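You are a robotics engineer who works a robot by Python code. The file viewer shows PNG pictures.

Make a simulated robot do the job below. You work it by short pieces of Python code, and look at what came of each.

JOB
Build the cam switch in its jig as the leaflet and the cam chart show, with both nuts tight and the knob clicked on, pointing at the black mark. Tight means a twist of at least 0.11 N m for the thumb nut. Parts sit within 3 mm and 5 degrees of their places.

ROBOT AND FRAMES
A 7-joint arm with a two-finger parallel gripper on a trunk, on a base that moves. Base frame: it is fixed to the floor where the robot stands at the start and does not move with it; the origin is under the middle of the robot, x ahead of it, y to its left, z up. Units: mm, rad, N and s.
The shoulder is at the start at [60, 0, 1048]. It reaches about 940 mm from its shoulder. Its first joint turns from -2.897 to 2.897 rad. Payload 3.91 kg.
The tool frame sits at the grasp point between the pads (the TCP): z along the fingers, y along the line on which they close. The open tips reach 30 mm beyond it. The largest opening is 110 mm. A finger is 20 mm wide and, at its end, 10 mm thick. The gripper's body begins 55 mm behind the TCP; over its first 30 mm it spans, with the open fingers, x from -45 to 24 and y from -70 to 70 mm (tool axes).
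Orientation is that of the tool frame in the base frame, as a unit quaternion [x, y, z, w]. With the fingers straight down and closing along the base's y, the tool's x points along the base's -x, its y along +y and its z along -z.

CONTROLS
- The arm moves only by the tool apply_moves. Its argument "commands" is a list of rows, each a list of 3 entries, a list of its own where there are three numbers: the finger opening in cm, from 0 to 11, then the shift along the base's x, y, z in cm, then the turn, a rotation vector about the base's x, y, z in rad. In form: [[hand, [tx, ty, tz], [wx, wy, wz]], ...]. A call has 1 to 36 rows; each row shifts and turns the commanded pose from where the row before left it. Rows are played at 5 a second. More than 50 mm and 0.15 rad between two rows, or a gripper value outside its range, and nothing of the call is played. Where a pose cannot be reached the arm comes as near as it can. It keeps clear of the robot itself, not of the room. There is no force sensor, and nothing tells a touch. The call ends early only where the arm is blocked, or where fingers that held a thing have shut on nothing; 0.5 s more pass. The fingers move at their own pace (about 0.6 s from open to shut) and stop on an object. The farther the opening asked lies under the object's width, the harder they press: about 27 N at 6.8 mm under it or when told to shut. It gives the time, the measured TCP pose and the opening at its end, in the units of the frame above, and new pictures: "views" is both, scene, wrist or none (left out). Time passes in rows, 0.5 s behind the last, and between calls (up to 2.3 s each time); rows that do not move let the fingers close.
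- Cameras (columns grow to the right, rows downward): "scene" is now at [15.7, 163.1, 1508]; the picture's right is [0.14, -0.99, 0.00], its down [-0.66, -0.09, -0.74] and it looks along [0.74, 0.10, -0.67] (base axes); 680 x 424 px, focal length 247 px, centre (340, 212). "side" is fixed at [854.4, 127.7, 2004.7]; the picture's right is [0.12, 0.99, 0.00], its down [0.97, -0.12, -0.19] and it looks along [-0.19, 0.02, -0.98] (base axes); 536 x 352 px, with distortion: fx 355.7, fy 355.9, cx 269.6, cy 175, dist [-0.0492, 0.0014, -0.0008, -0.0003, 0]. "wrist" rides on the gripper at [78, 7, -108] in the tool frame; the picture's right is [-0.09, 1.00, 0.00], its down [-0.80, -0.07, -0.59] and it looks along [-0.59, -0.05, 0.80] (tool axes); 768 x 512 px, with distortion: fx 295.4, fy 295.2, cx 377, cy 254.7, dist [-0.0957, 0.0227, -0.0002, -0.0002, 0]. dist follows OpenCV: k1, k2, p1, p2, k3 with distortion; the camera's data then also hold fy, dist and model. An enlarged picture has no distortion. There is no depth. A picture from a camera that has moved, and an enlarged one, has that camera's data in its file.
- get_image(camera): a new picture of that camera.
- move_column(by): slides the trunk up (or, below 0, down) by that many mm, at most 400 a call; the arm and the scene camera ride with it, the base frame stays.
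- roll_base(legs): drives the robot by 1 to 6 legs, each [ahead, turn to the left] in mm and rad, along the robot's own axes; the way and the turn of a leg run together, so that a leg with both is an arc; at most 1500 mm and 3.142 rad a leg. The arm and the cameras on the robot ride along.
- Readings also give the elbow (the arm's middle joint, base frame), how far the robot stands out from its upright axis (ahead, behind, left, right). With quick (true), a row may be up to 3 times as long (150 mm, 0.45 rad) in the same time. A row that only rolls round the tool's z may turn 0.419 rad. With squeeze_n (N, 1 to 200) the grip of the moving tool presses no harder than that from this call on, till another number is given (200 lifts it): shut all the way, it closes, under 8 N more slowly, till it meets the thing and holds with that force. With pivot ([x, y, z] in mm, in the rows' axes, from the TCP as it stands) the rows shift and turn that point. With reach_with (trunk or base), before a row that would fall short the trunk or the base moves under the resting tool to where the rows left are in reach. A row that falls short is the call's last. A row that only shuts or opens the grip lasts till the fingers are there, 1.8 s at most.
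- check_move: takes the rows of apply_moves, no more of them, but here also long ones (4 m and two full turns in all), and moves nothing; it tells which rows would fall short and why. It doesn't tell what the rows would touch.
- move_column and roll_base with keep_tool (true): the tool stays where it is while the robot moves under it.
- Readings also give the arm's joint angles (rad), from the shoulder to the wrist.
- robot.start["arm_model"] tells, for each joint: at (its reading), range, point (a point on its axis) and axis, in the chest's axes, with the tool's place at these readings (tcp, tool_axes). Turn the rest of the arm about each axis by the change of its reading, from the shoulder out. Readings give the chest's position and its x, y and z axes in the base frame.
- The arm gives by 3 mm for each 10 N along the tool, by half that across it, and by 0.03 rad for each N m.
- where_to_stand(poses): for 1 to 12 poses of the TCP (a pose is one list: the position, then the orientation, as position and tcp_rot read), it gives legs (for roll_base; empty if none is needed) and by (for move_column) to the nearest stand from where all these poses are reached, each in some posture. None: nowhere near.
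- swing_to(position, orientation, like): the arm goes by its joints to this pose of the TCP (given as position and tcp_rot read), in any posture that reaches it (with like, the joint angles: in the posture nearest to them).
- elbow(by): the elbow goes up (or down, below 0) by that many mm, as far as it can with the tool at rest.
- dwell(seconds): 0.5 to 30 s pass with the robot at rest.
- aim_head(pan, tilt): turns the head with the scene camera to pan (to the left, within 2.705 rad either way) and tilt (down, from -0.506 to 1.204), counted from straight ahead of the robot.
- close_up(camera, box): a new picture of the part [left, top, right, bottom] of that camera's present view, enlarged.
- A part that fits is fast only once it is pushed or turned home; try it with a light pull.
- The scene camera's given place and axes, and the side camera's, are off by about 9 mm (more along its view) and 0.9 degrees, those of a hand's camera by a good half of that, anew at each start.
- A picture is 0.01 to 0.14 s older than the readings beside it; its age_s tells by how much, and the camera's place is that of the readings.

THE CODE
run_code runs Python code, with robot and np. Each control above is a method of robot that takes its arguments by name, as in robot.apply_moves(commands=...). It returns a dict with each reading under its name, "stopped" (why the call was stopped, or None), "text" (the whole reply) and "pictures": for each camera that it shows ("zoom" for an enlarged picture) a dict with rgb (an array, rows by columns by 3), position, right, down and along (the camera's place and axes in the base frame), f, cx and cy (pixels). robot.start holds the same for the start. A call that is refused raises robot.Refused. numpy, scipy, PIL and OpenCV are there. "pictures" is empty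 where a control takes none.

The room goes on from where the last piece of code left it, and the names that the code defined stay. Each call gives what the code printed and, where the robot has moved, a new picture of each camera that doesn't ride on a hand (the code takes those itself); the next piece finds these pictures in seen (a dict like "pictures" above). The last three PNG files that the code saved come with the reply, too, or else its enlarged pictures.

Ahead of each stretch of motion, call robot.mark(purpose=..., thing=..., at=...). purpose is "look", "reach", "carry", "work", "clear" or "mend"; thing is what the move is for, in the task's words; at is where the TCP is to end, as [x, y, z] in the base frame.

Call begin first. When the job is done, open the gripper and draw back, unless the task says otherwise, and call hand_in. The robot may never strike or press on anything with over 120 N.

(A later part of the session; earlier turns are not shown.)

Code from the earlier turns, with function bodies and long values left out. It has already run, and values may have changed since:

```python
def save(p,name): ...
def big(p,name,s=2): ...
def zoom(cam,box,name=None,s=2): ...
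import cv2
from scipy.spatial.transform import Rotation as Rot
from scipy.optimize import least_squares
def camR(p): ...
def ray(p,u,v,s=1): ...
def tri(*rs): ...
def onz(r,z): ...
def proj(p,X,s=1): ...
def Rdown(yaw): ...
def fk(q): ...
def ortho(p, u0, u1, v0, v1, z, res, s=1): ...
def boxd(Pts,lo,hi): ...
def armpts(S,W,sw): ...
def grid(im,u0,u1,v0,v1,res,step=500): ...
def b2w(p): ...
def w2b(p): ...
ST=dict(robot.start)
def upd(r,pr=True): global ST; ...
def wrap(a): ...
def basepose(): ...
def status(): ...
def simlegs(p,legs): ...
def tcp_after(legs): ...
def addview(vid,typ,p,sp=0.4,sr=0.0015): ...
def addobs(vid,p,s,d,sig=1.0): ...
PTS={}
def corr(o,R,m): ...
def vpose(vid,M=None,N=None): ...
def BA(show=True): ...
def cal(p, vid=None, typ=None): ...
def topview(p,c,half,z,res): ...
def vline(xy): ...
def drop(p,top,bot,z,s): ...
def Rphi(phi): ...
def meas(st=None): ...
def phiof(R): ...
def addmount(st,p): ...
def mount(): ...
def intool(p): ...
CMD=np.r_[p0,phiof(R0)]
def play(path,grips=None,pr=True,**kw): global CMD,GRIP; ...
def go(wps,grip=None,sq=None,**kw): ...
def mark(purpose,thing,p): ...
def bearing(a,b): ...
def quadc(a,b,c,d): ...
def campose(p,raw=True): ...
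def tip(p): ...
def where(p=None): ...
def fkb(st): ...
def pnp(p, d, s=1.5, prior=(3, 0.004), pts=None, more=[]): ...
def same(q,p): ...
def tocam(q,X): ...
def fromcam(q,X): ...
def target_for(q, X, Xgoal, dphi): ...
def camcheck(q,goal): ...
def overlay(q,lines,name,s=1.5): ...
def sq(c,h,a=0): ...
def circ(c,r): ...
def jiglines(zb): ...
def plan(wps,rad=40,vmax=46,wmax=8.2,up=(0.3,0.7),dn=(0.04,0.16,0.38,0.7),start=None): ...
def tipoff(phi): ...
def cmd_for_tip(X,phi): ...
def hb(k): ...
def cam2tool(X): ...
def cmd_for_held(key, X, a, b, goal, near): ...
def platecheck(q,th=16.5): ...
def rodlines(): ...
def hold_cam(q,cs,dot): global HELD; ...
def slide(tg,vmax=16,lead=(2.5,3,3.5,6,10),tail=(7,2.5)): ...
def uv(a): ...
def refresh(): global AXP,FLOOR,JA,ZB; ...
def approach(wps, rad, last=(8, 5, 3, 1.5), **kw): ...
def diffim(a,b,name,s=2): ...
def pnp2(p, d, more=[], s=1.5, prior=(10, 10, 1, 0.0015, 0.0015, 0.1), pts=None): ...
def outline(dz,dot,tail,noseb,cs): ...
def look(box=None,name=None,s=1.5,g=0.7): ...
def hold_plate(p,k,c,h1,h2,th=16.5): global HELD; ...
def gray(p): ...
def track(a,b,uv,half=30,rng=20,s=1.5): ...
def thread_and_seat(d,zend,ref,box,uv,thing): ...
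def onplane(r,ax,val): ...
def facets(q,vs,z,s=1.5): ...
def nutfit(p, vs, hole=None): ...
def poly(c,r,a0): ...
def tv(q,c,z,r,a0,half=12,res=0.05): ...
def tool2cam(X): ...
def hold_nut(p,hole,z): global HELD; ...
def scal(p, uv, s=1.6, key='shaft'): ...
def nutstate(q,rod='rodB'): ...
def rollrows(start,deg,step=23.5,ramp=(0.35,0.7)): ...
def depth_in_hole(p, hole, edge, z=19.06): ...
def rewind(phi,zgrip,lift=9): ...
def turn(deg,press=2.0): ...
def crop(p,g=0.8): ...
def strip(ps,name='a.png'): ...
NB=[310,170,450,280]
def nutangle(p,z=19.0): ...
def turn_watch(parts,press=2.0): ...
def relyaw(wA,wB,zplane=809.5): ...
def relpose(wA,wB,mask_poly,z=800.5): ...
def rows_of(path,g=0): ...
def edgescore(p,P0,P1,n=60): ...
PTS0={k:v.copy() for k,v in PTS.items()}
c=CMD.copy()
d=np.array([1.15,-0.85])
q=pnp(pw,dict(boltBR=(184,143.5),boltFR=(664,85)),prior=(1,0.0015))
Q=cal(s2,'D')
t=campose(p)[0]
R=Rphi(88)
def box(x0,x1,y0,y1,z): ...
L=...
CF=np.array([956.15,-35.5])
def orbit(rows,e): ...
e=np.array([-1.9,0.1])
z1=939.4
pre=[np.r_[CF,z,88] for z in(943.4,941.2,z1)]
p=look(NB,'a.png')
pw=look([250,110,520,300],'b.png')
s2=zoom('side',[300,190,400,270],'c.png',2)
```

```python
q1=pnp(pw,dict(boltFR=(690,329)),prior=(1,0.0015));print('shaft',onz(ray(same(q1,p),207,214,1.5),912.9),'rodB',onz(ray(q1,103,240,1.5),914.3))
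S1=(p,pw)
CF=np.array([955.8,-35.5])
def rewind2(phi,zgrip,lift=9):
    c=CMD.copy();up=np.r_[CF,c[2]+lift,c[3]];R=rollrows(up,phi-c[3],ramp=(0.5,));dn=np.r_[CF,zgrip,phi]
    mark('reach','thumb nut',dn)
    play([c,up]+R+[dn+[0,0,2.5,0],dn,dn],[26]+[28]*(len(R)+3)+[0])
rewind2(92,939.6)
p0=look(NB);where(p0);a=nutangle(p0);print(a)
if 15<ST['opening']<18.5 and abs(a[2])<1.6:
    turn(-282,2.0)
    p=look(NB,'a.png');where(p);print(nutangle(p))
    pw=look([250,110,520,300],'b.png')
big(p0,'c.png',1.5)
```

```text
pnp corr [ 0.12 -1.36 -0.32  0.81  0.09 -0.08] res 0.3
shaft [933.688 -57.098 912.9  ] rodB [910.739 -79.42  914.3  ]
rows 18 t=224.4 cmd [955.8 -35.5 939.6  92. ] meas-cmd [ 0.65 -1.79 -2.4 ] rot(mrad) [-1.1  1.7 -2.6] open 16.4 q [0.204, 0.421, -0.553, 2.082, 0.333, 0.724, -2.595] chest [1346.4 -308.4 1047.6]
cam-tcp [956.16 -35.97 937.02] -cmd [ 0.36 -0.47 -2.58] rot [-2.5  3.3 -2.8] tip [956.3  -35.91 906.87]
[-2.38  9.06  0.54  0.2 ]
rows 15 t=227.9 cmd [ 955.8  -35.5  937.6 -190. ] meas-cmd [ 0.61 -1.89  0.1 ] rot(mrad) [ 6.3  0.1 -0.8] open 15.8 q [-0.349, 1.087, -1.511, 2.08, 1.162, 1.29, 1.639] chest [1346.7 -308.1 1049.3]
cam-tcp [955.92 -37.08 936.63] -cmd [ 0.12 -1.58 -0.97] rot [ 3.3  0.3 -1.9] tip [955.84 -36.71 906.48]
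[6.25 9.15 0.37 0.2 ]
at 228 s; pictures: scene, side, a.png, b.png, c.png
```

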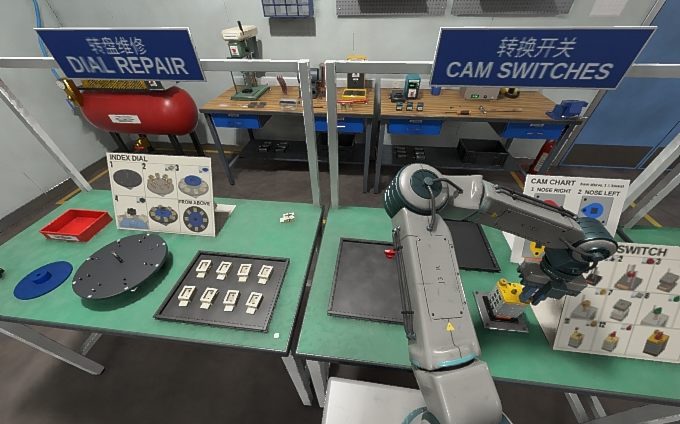

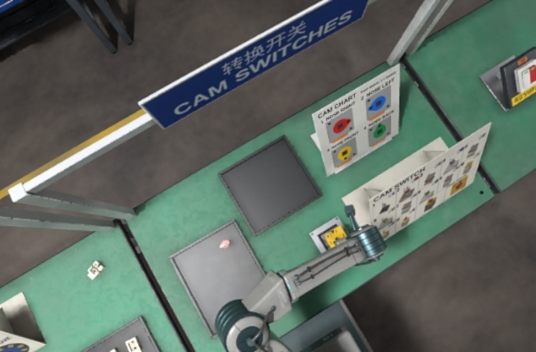

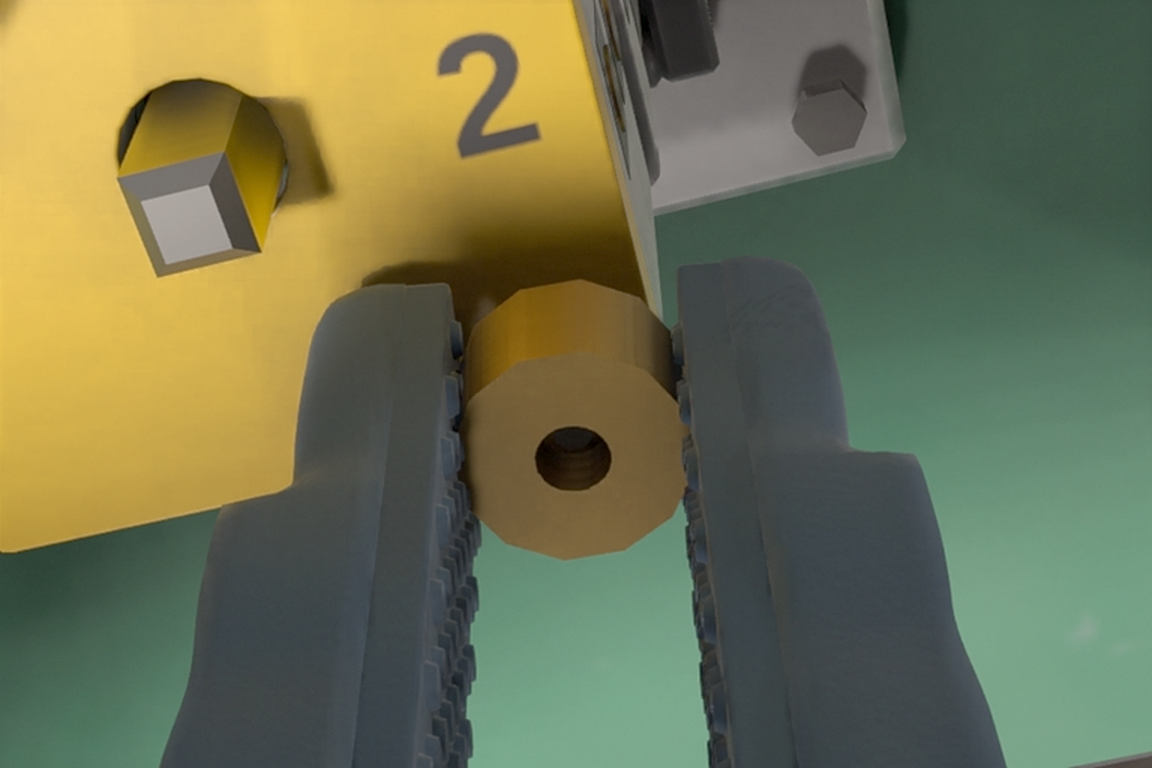

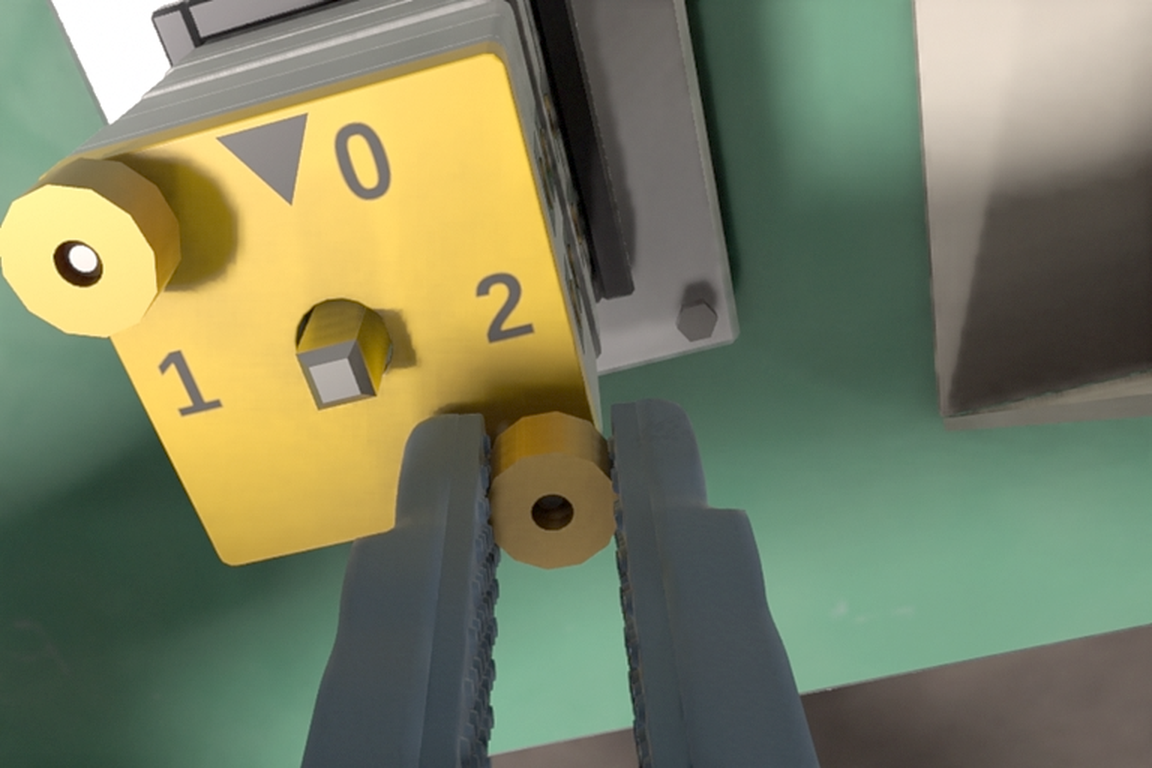

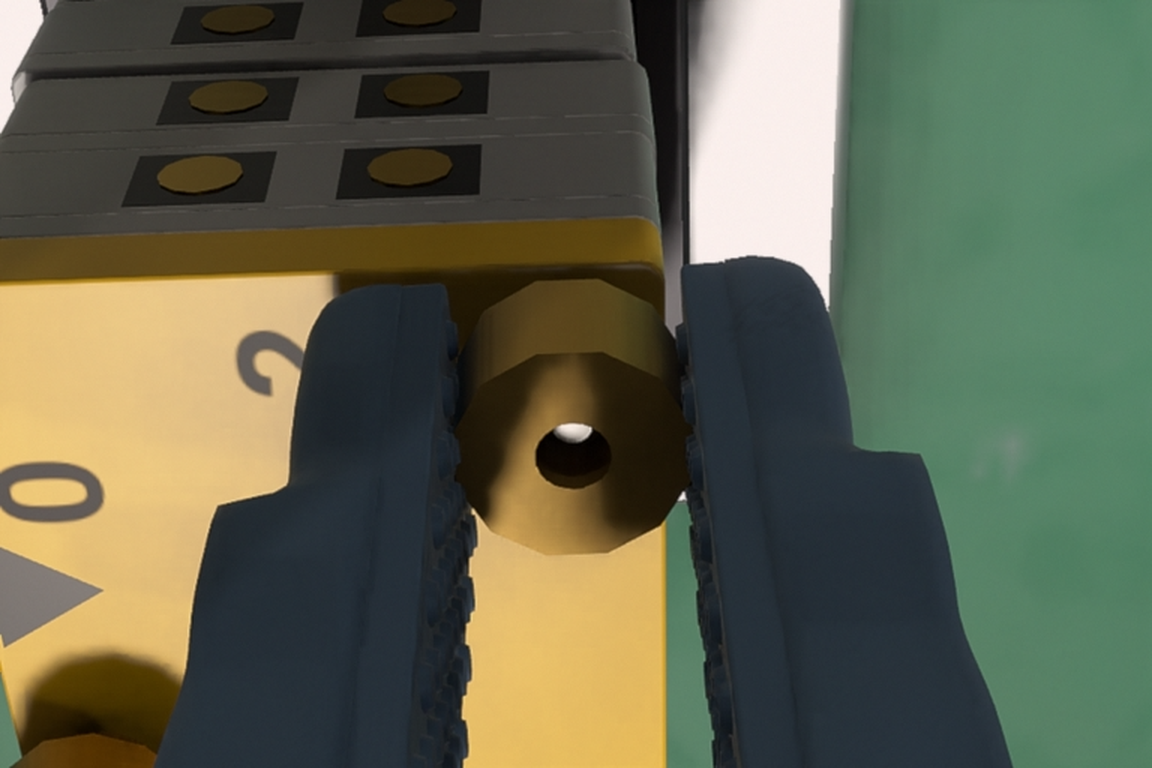

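```python
CF=np.array([955.8,-35.25]);ps=[p0,p]
for zg in(939.0,938.4):
    rewind2(92,zg)
    p0=look(NB);where(p0);a=nutangle(p0);print(a);ps.append(p0)
    if not(15<ST['opening']<18.5 and abs(a[2])<1.6): break
    turn(-282,2.0)
    p=look(NB);where(p);print(nutangle(p));ps.append(p)
strip(ps);pw=look([250,110,520,300],'b.png')
```

```text
rows 18 t=232.3 cmd [955.8  -35.25 939.    92.  ] meas-cmd [ 1.81 -1.91 -1.  ] rot(mrad) [ 1.1 -1.7 -5.3] open 16.9 q [0.206, 0.424, -0.55, 2.08, 0.33, 0.723, -2.587] chest [1346.3 -308.3 1049.3]
cam-tcp [956.29 -36.56 936.99] -cmd [ 0.49 -1.31 -2.01] rot [-1.   0.  -5.4] tip [956.53 -36.46 906.84]
[-5.25  9.03  1.13  0.2 ]
rows 15 t=235.8 cmd [ 955.8   -35.25  937.   -190.  ] meas-cmd [ 1.66 -0.53 -0.4 ] rot(mrad) [ -1.3   2.5 -10.9] open 16.0 q [-0.344, 1.08, -1.504, 2.08, 1.164, 1.286, 1.644] chest [1346.6 -308.2 1049.6]
cam-tcp [956.82 -34.69 936.79] -cmd [ 1.02  0.56 -0.21] rot [  0.7   0.2 -11.1] tip [956.74 -34.4  906.64]
[ 5.89  9.08 -0.12  0.2 ]
rows 18 t=240.3 cmd [955.8  -35.25 938.4   92.  ] meas-cmd [ 0.01  0.44 -1.5 ] rot(mrad) [ 1.7  1.1 -8.1] open 16.7 q [0.202, 0.428, -0.553, 2.077, 0.335, 0.723, -2.59] chest [1346.2 -308.3 1049. ]
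cam-tcp [956.17 -35.62 936.65] -cmd [ 0.37 -0.37 -1.75] rot [ 0.9 -0.2 -8.7] tip [956.42 -35.46 906.5 ]
[-5.83  9.07 -0.08  0.2 ]
rows 15 t=243.7 cmd [ 955.8   -35.25  936.4  -190.  ] meas-cmd [ 0.85 -0.38 -0.3 ] rot(mrad) [  3.1   3.2 -10.9] open 16.1 q [-0.349, 1.086, -1.508, 2.082, 1.166, 1.286, 1.644] chest [1346.4 -308.  1049. ]
cam-tcp [956.91 -35.83 935.87] -cmd [ 1.11 -0.58 -0.53] rot [  3.6   2.4 -10.9] tip [956.77 -35.46 905.72]
[ 5.27  9.11 -1.21  0.2 ]
at 244 s; pictures: scene, side, b.png
```

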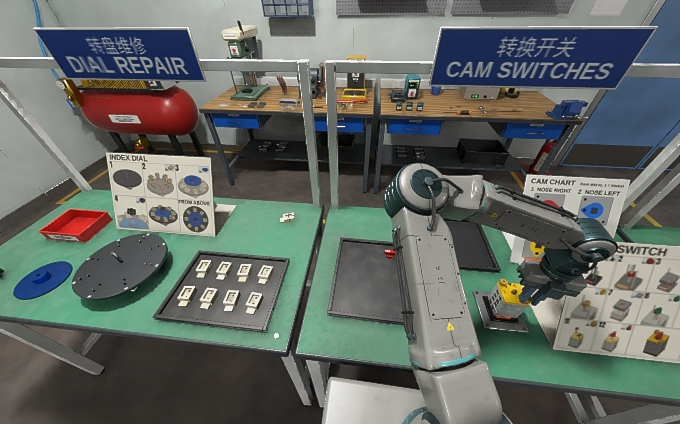

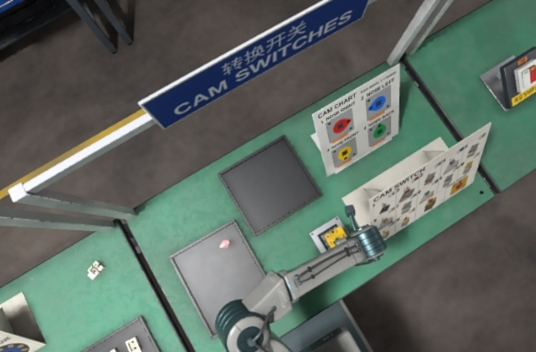

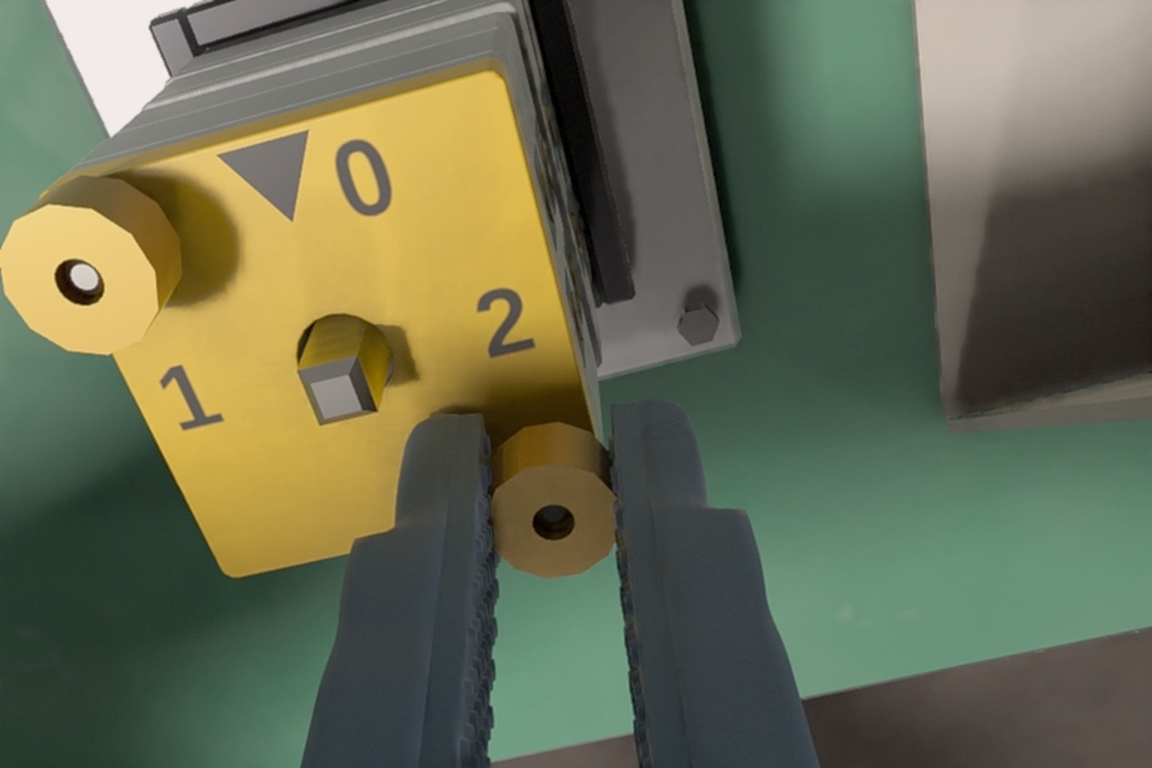

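```python
rewind2(92,937.9)
p0=look(NB);where(p0);a=nutangle(p0);print(a);ps.append(p0)
if 15<ST['opening']<18.5 and abs(a[2])<1.8:
    turn(-282,2.0)
    p=look(NB);where(p);print(nutangle(p));ps.append(p);pw=look([250,110,520,300],'b.png')
    rewind2(92,937.5)
    p0=look(NB,'c.png');where(p0);a=nutangle(p0);print(a);ps.append(p0)
big(dict(rgb=np.hstack([np.asarray(x['rgb'])[170:390,290:480] for x in ps[0::2]])),'a.png',1.6)
```

```text
rows 18 t=248.3 cmd [955.8  -35.25 937.9   92.  ] meas-cmd [ 0.36 -0.49 -1.7 ] rot(mrad) [-2.8  0.5 -3.6] open 16.8 q [0.209, 0.426, -0.548, 2.077, 0.332, 0.723, -2.59] chest [1345.6 -308.3 1048. ]
cam-tcp [955.75 -35.45 935.52] -cmd [-0.05 -0.2  -2.38] rot [-0.1  0.1 -5.4] tip [955.99 -35.32 905.37]
[-6.1   9.04  0.32  0.2 ]
rows 15 t=251.7 cmd [ 955.8   -35.25  935.9  -190.  ] meas-cmd [ 1.33 -0.05 -0.3 ] rot(mrad) [ 4.4  0.7 -7. ] open 15.7 q [-0.346, 1.082, -1.504, 2.082, 1.164, 1.281, 1.641] chest [1345.1 -307.6 1047.7]
cam-tcp [957.27 -35.18 935.04] -cmd [ 1.47  0.07 -0.86] rot [ 3.7  0.  -5.3] tip [957.2  -34.8  904.89]
[ 5.14  9.07 -0.94  0.2 ]
rows 18 t=256.1 cmd [955.8  -35.25 937.5   92.  ] meas-cmd [ 3.5  -0.59 -2.3 ] rot(mrad) [-1.7 -1.1 -8.1] open 16.5 q [0.208, 0.428, -0.552, 2.082, 0.335, 0.719, -2.595] chest [1345.1 -307.8 1047.3]
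cam-tcp [957.67 -35.07 935.11] -cmd [ 1.87  0.18 -2.39] rot [-2.5 -1.4 -4.9] tip [957.96 -35.02 904.96]
[-5.89  9.05  0.34  0.3 ]
at 256 s; pictures: scene, side, b.png, c.png, a.png
```

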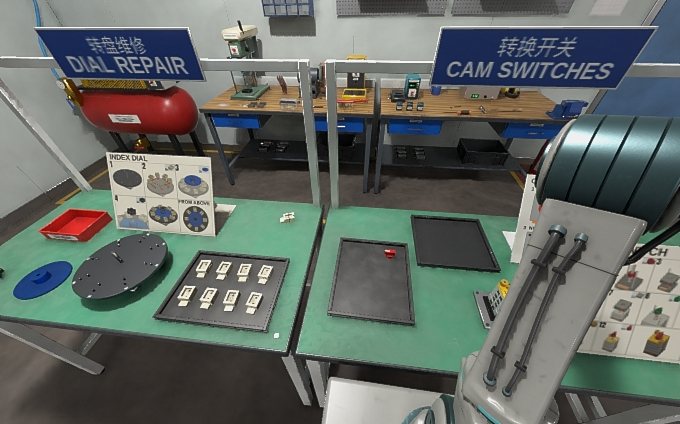

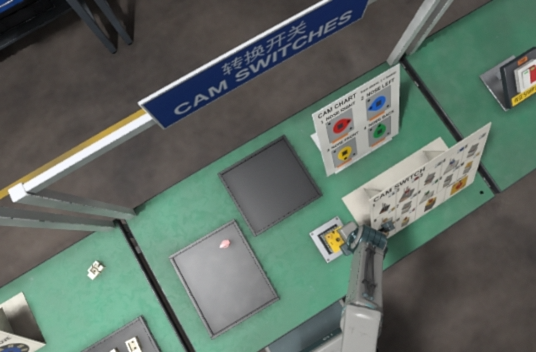

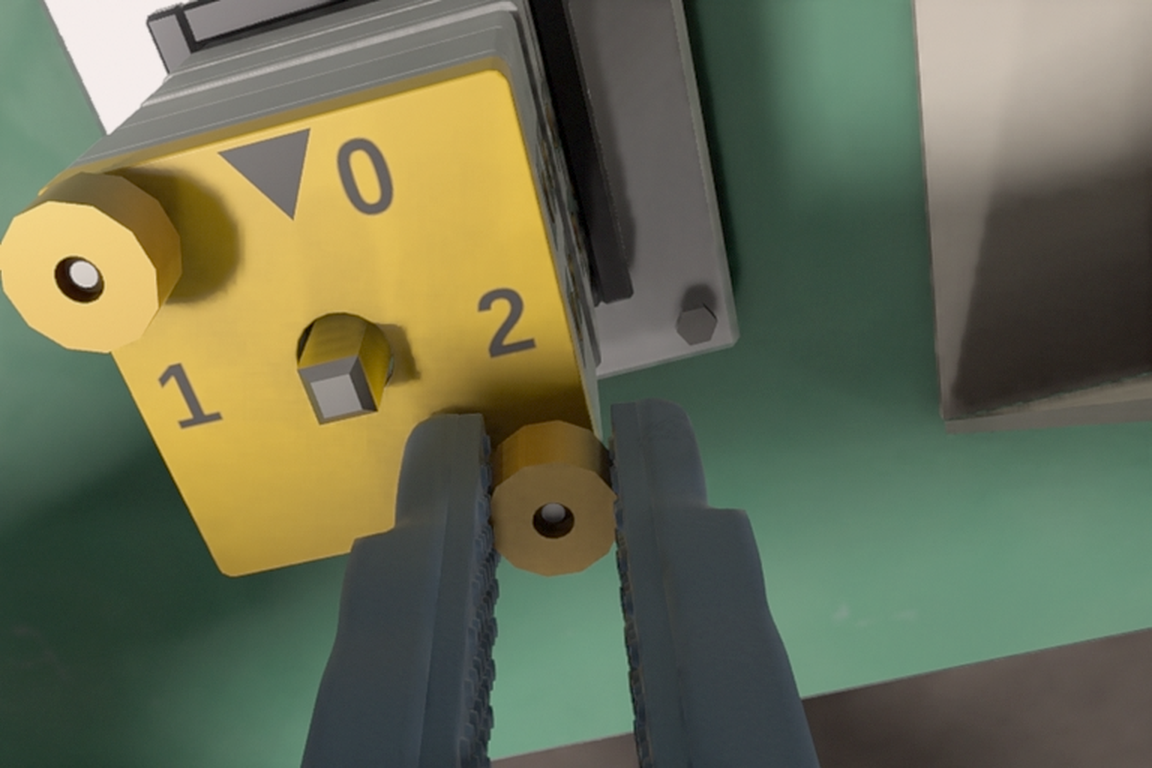

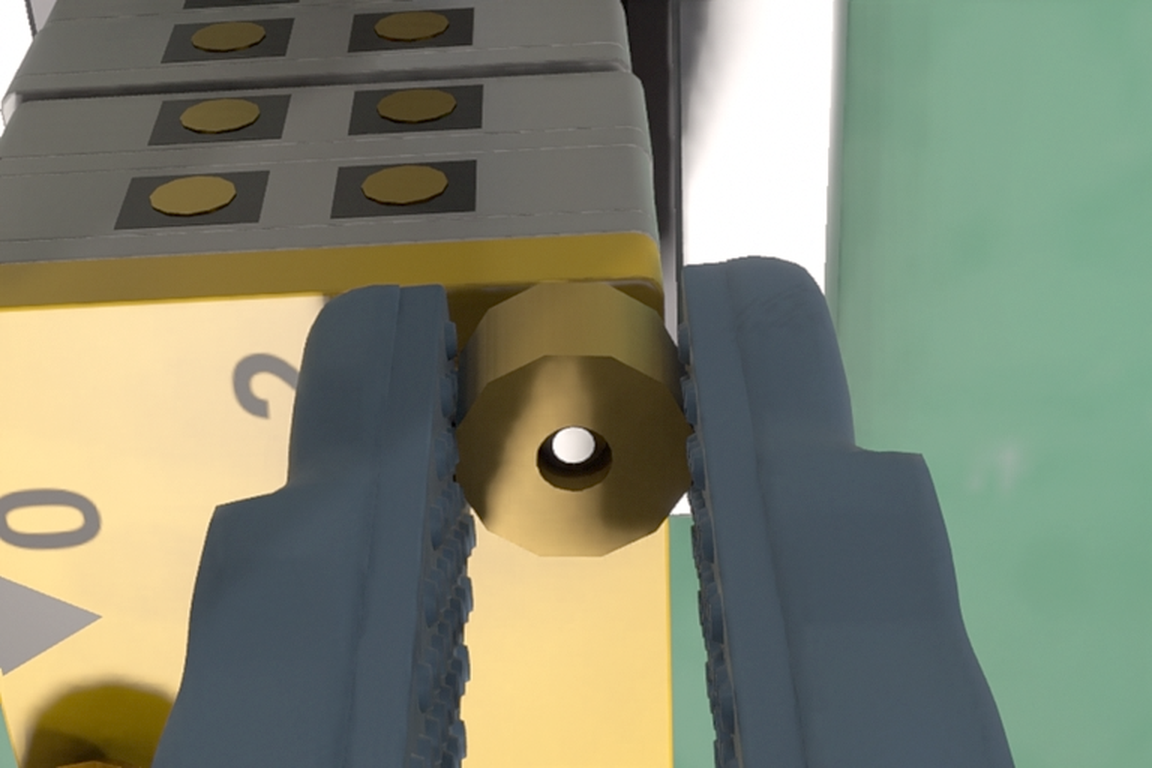

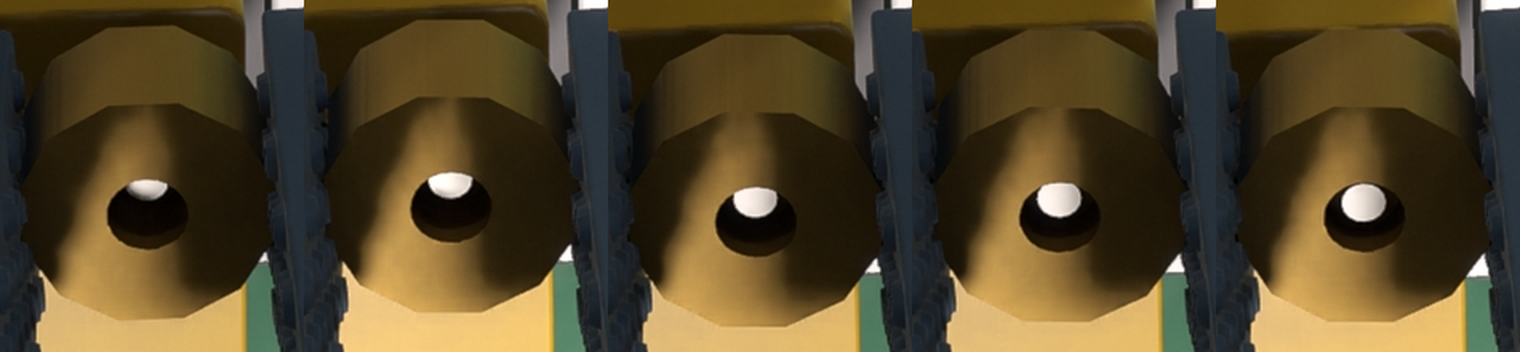

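```python
T=[p0];rec=[(CMD[3],nutangle(p0))]
for i,d in enumerate((-135,-45)):
    if i==0: turn(d,2.2)
    else: mark('work','thumb nut',CMD);play(rollrows(CMD,d))
    T.append(look(NB));where(T[-1]);a=nutangle(T[-1]);rec.append((CMD[3],a));print('in hand',a,'world mod 30',round((CMD[3]+a[0])%30,1))
big(T[-1],'a.png',1.5);big(T[-2],'b.png',1.5);zoom('scene',[470,262,550,336],'c.png',1.6);None
```

```text
rows 9 t=258.5 cmd [955.8  -35.25 935.3  -43.  ] meas-cmd [ 1.9   0.24 -0.2 ] rot(mrad) [-1.1 -1.7  1.1] open 15.9 q [-0.197, 0.668, -1.114, 2.077, 0.787, 0.902, -0.641] chest [1345.3 -307.6 1047.5]
cam-tcp [957.08 -34.79 933.68] -cmd [ 1.28  0.46 -1.62] rot [-0.9  0.2 -0.6] tip [957.   -35.08 903.53]
in hand [ 8.45  9.1  -0.45  0.2 ] world mod 30 25.5
rows 4 t=259.7 cmd [955.8  -35.25 935.3  -88.  ] meas-cmd [ 3.02 -1.91 -1.6 ] rot(mrad) [ 2.2 -3.3 -2.6] open 16.9 q [-0.279, 0.801, -1.269, 2.082, 0.937, 1.014, 0.026] chest [1345.2 -308.  1048.2]
cam-tcp [956.32 -36.68 935.64] -cmd [ 0.52 -1.43  0.34] rot [ 1.5 -0.  -4. ] tip [956.08 -36.76 905.49]
in hand [-2.27  9.12 -2.77  0.2 ] world mod 30 29.7
at 260 s; pictures: scene, side, a.png, b.png, c.png
```

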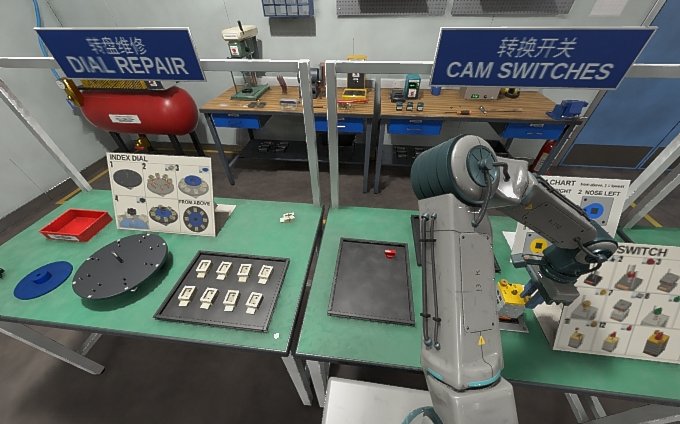

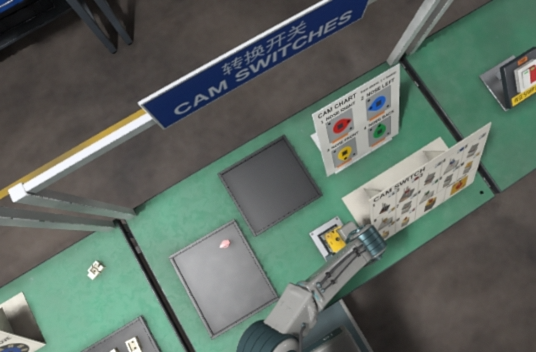

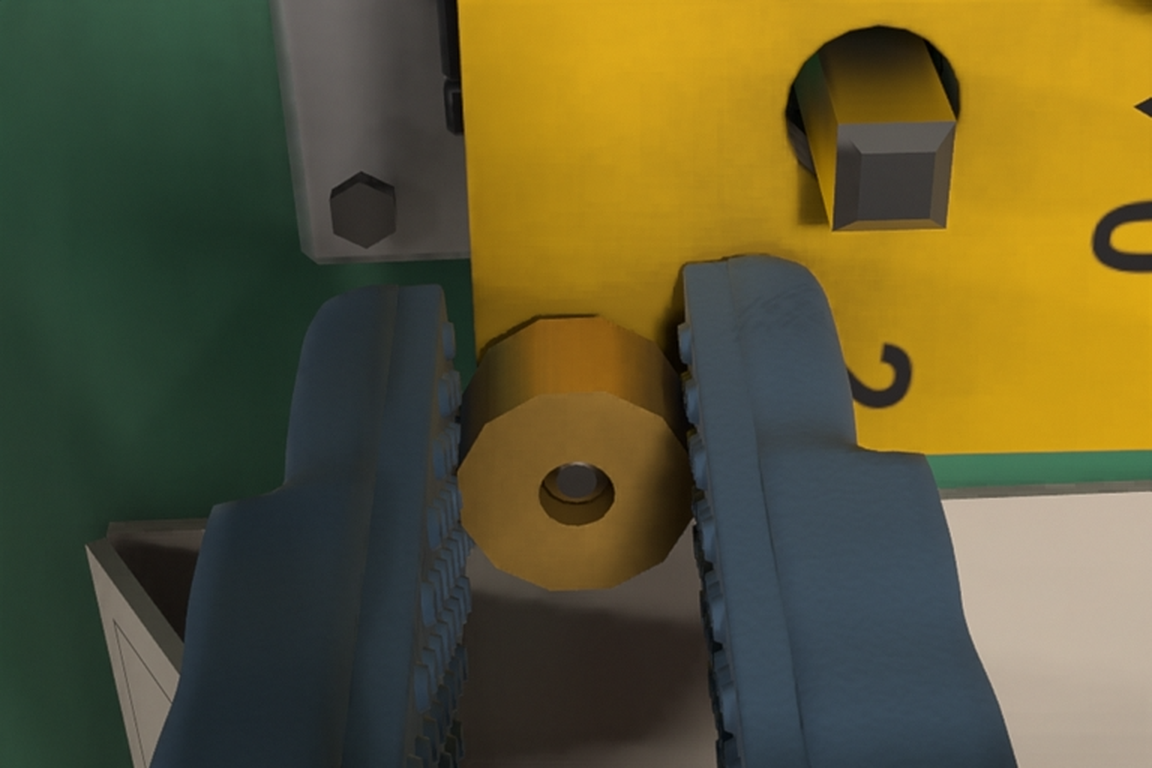

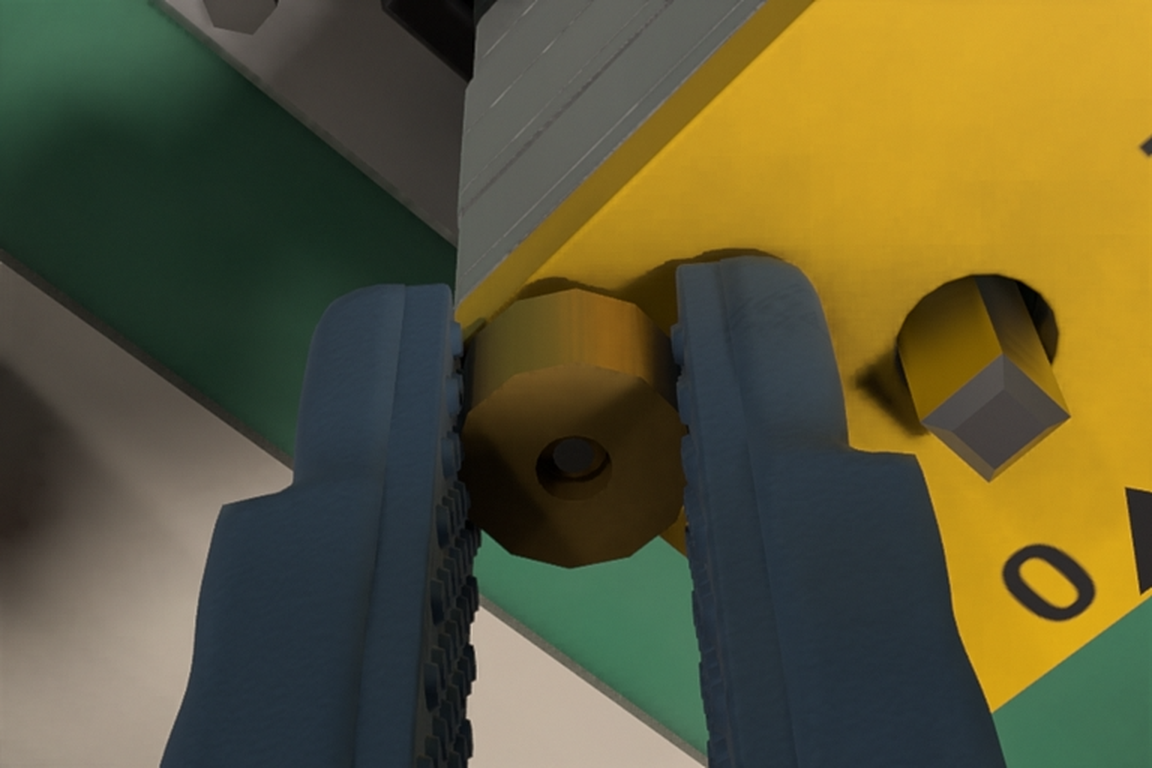

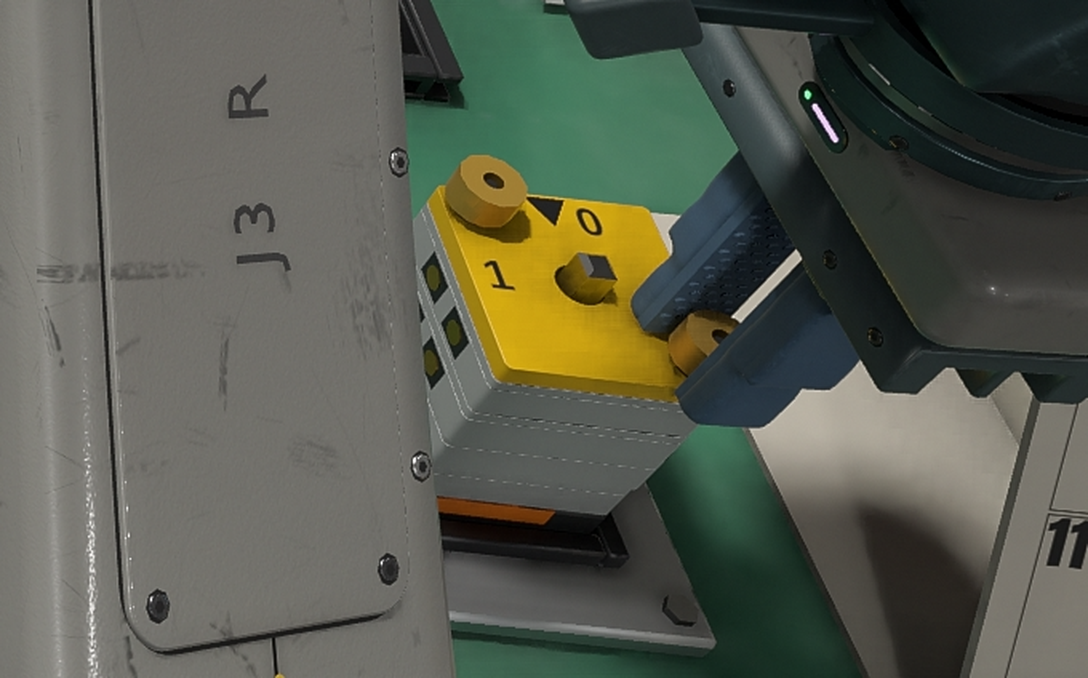

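```python
w0=(CMD[3]+rec[-1][1][0])
for i in range(3):
    mark('work','thumb nut',CMD);play(rollrows(CMD,-22))
    T.append(look(NB));where(T[-1]);a=nutangle(T[-1]);rec.append((CMD[3],a));w=CMD[3]+a[0];dw=(w-w0+26)%30-26;w0=w
    print('in hand',a,'nut turned',round(dw,1))
    if dw>-5 or abs(a[2])>3.8: break
big(T[-1],'a.png',1.5);strip(T,'b.png')
```

```text
rows 3 t=260.6 cmd [ 955.8   -35.25  935.3  -110.  ] meas-cmd [ 0.08 -2.34 -1.6 ] rot(mrad) [ 2.3 -5.5 -2.8] open 16.0 q [-0.305, 0.869, -1.33, 2.079, 0.995, 1.077, 0.37] chest [1345.2 -307.9 1047.9]
cam-tcp [954.16 -35.97 934.55] -cmd [-1.64 -0.72 -0.75] rot [ 1.  -4.9 -4.1] tip [954.03 -35.97 904.4 ]
in hand [-10.     9.15  -3.58   0.2 ] nut turned 0.3
at 261 s; pictures: scene, side, a.png, b.png
```

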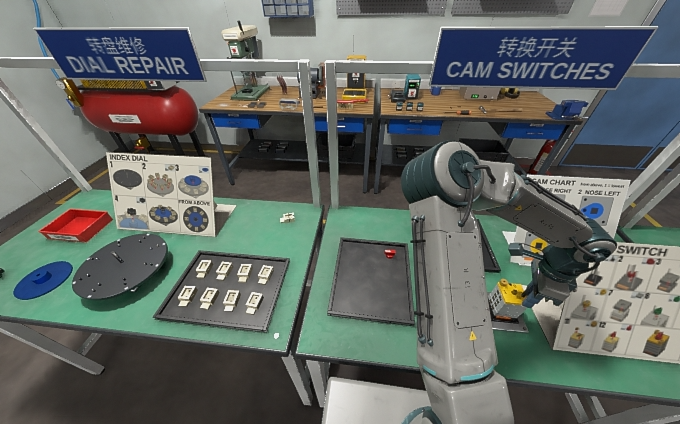

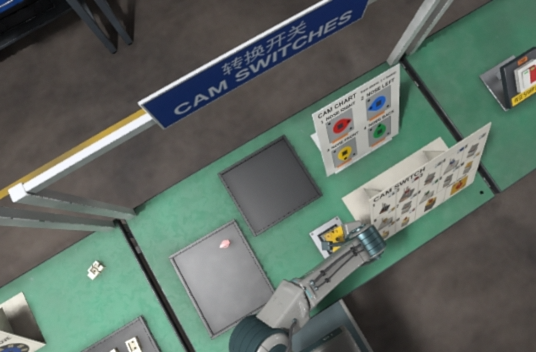

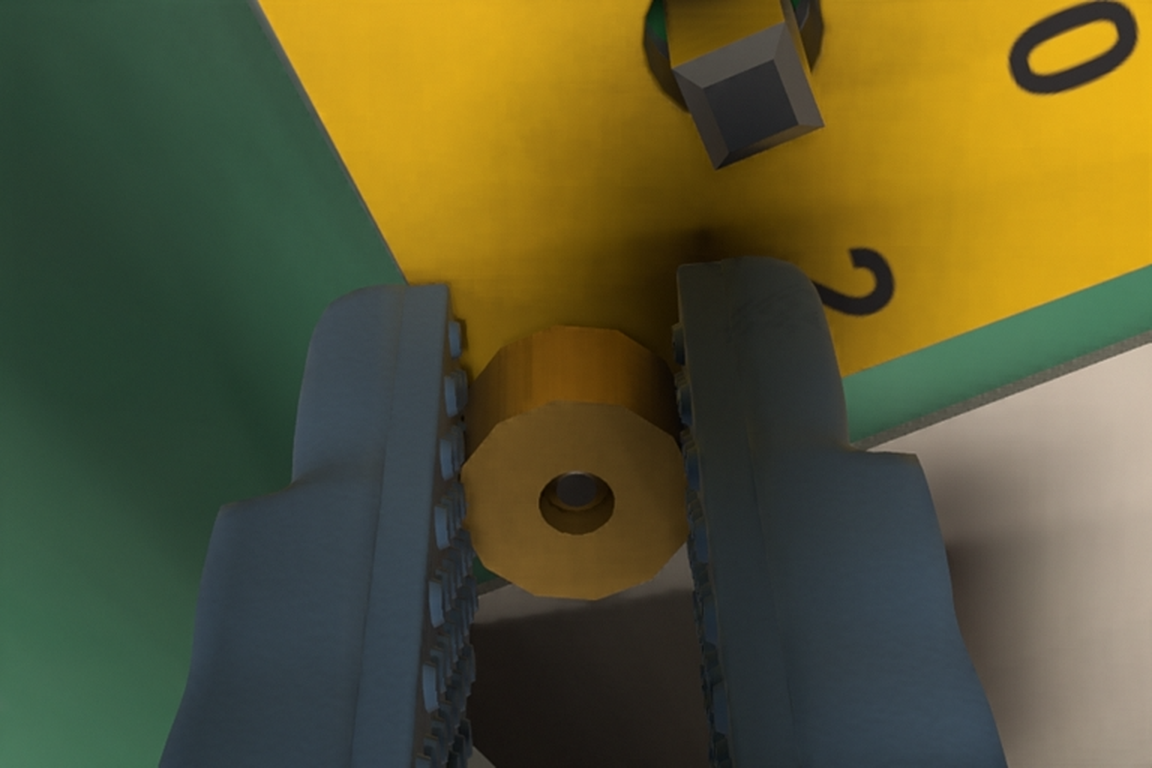

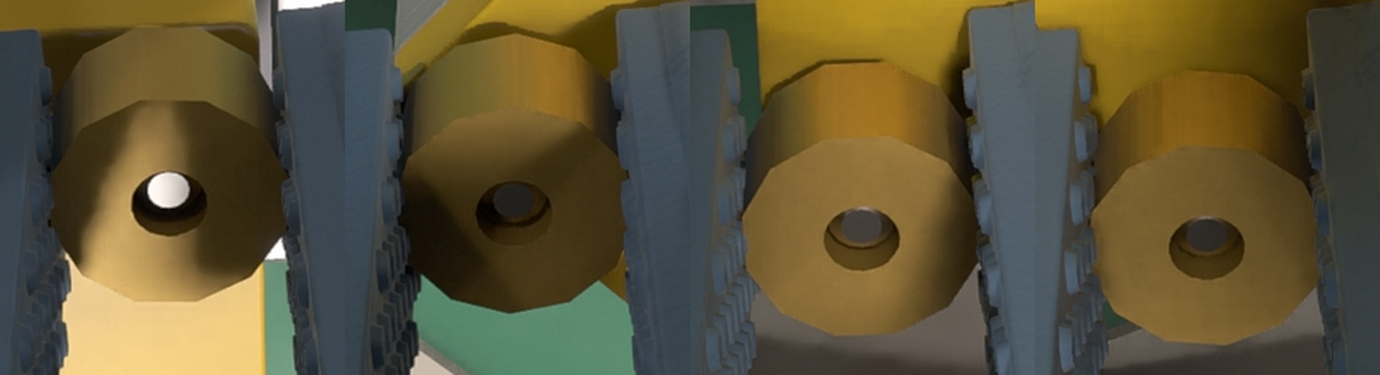

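```python
zs=zoom('scene',[480,272,540,332],'a.png',1.6);sd2=zoom('side',[305,215,365,265],'b.png',2)
F0=look(None,'c.png');Z0=look([250,110,520,300])
```

```text
at 261 s; pictures: a.png, b.png, c.png
```

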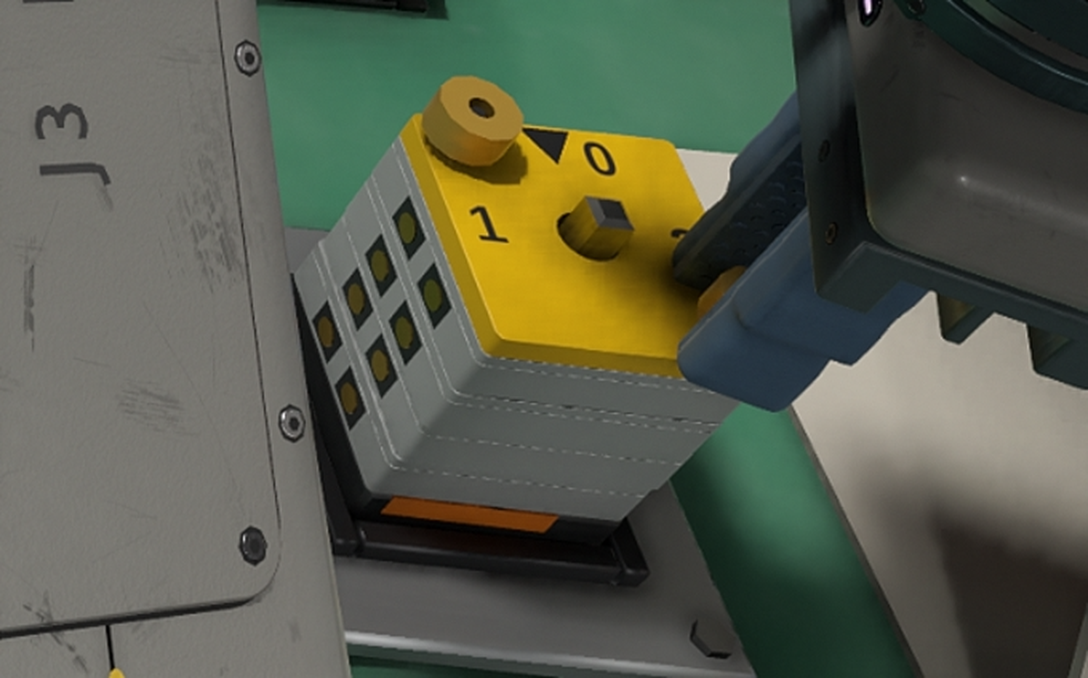

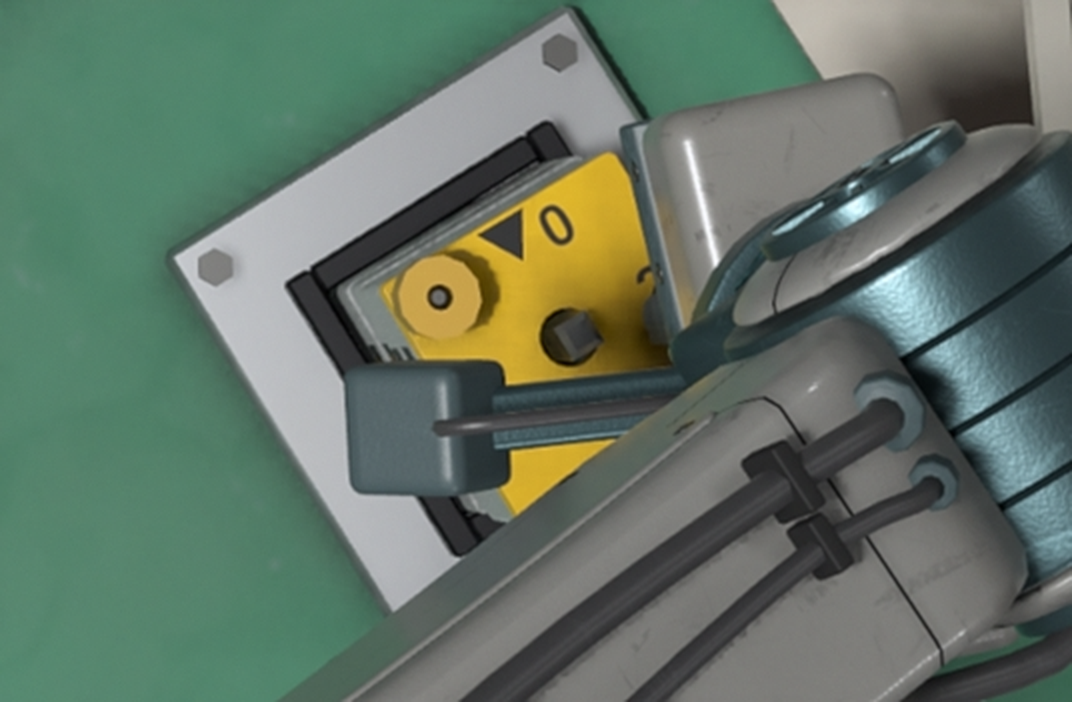

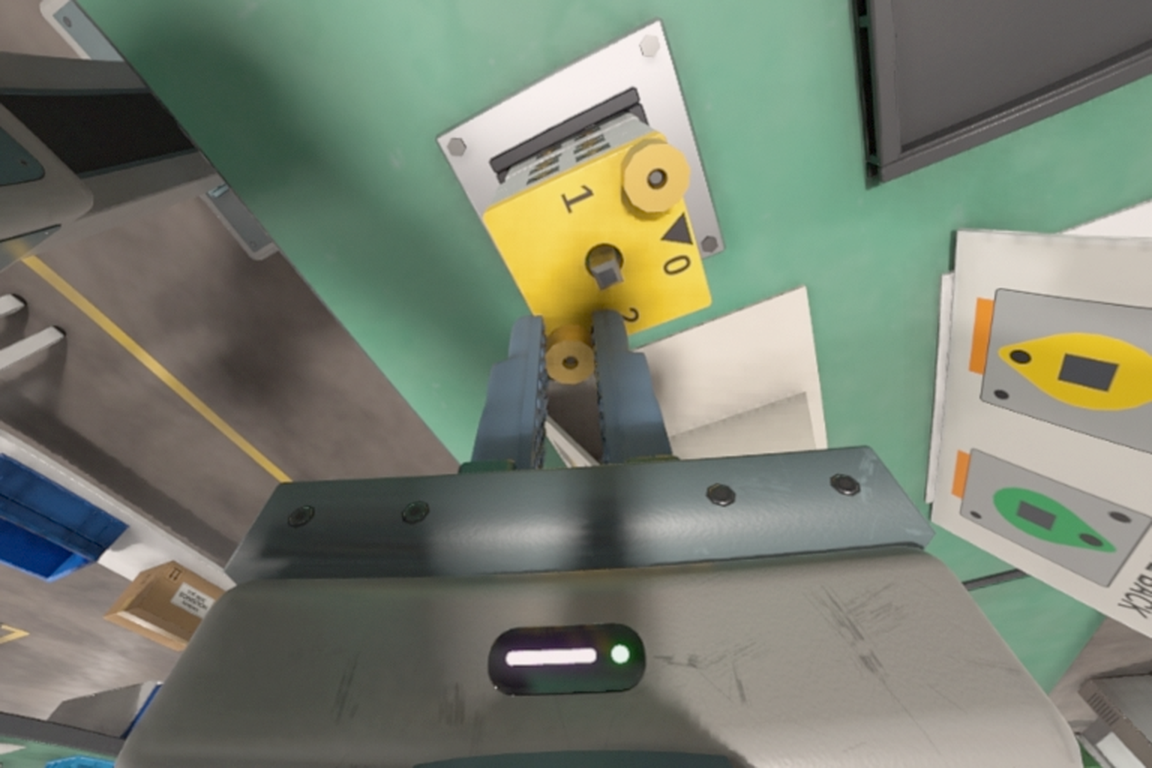

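```python
BX=[[640,180,760,260],[0,150,120,230],[0,290,120,370],[400,10,490,70],[270,70,360,130],[630,290,750,370],[560,60,680,140]]
A0=[look(b) for b in BX]
mark('clear','thumb nut',CMD);play([CMD],[26])
A1=[look(b) for b in BX];p=look(NB,'a.png');where(p);print(nutangle(p))
def relmotion(A0,A1,zs):
    P=[];X=[]
    for a,b,z in zip(A0,A1,zs):
        ga=cv2.cvtColor(np.asarray(a['rgb']).astype(np.uint8),cv2.COLOR_RGB2GRAY);gb=cv2.cvtColor(np.asarray(b['rgb']).astype(np.uint8),cv2.COLOR_RGB2GRAY)
        pts=cv2.goodFeaturesToTrack(cv2.GaussianBlur(ga,(0,0),2),8,0.15,40,blockSize=15)
        qa=cal(a,typ='wrist')
        for x,y in pts[:,0]:
            if not(72<x<696 and 72<y<440): continue
            d,s=track(a,b,(x*1.5+.1,y*1.5+.1),half=30,rng=40,s=1.5)
            if s>0.93:
                X.append(onz(ray(qa,x,y),z));P.append(((x+d[0]/1.5-b['cx'])/b['f'],(y+d[1]/1.5-b['cy'])/b['f']))
    X=np.array(X);P=np.array(P);o=qa['position'];R=camR(qa);t0=tip(qa)
    def res(m):
        Rm=Rot.from_rotvec(m[3:]/1000).as_matrix();c=(X-(t0+m[:3]+Rm@(o-t0)))@(R@Rm.T).T;return ((c[:,:2]/c[:,2:]-P)*2000).ravel()
    r=least_squares(res,np.zeros(6),loss='soft_l1');print(len(X),'pts rms',r.fun.std().round(2),'tip shift',r.x[:3].round(2),'rot mrad',r.x[3:].round(2))
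relmotion(A0,A1,[900,0,200,805,805,850,810])
```

```text
rows 1 t=261.2 cmd [ 955.8   -35.25  935.3  -110.  ] meas-cmd [ 0.44 -2.5  -1.4 ] rot(mrad) [ 0.3  4.5 -4.2] open 26.1 q [-0.304, 0.864, -1.326, 2.084, 1.002, 1.072, 0.36] chest [1345.  -307.9 1047.9]
cam-tcp [956.75 -37.58 934.55] -cmd [ 0.95 -2.33 -0.75] rot [ 0.2  2.4 -4.2] tip [956.4  -37.61 904.4 ]
[-9.54  9.19 -3.74  0.4 ]
30 pts rms 1.52 tip shift [-0.07  0.16 -0.44] rot mrad [-0.71  8.65  0.73]
at 261 s; pictures: scene, side, a.png
```

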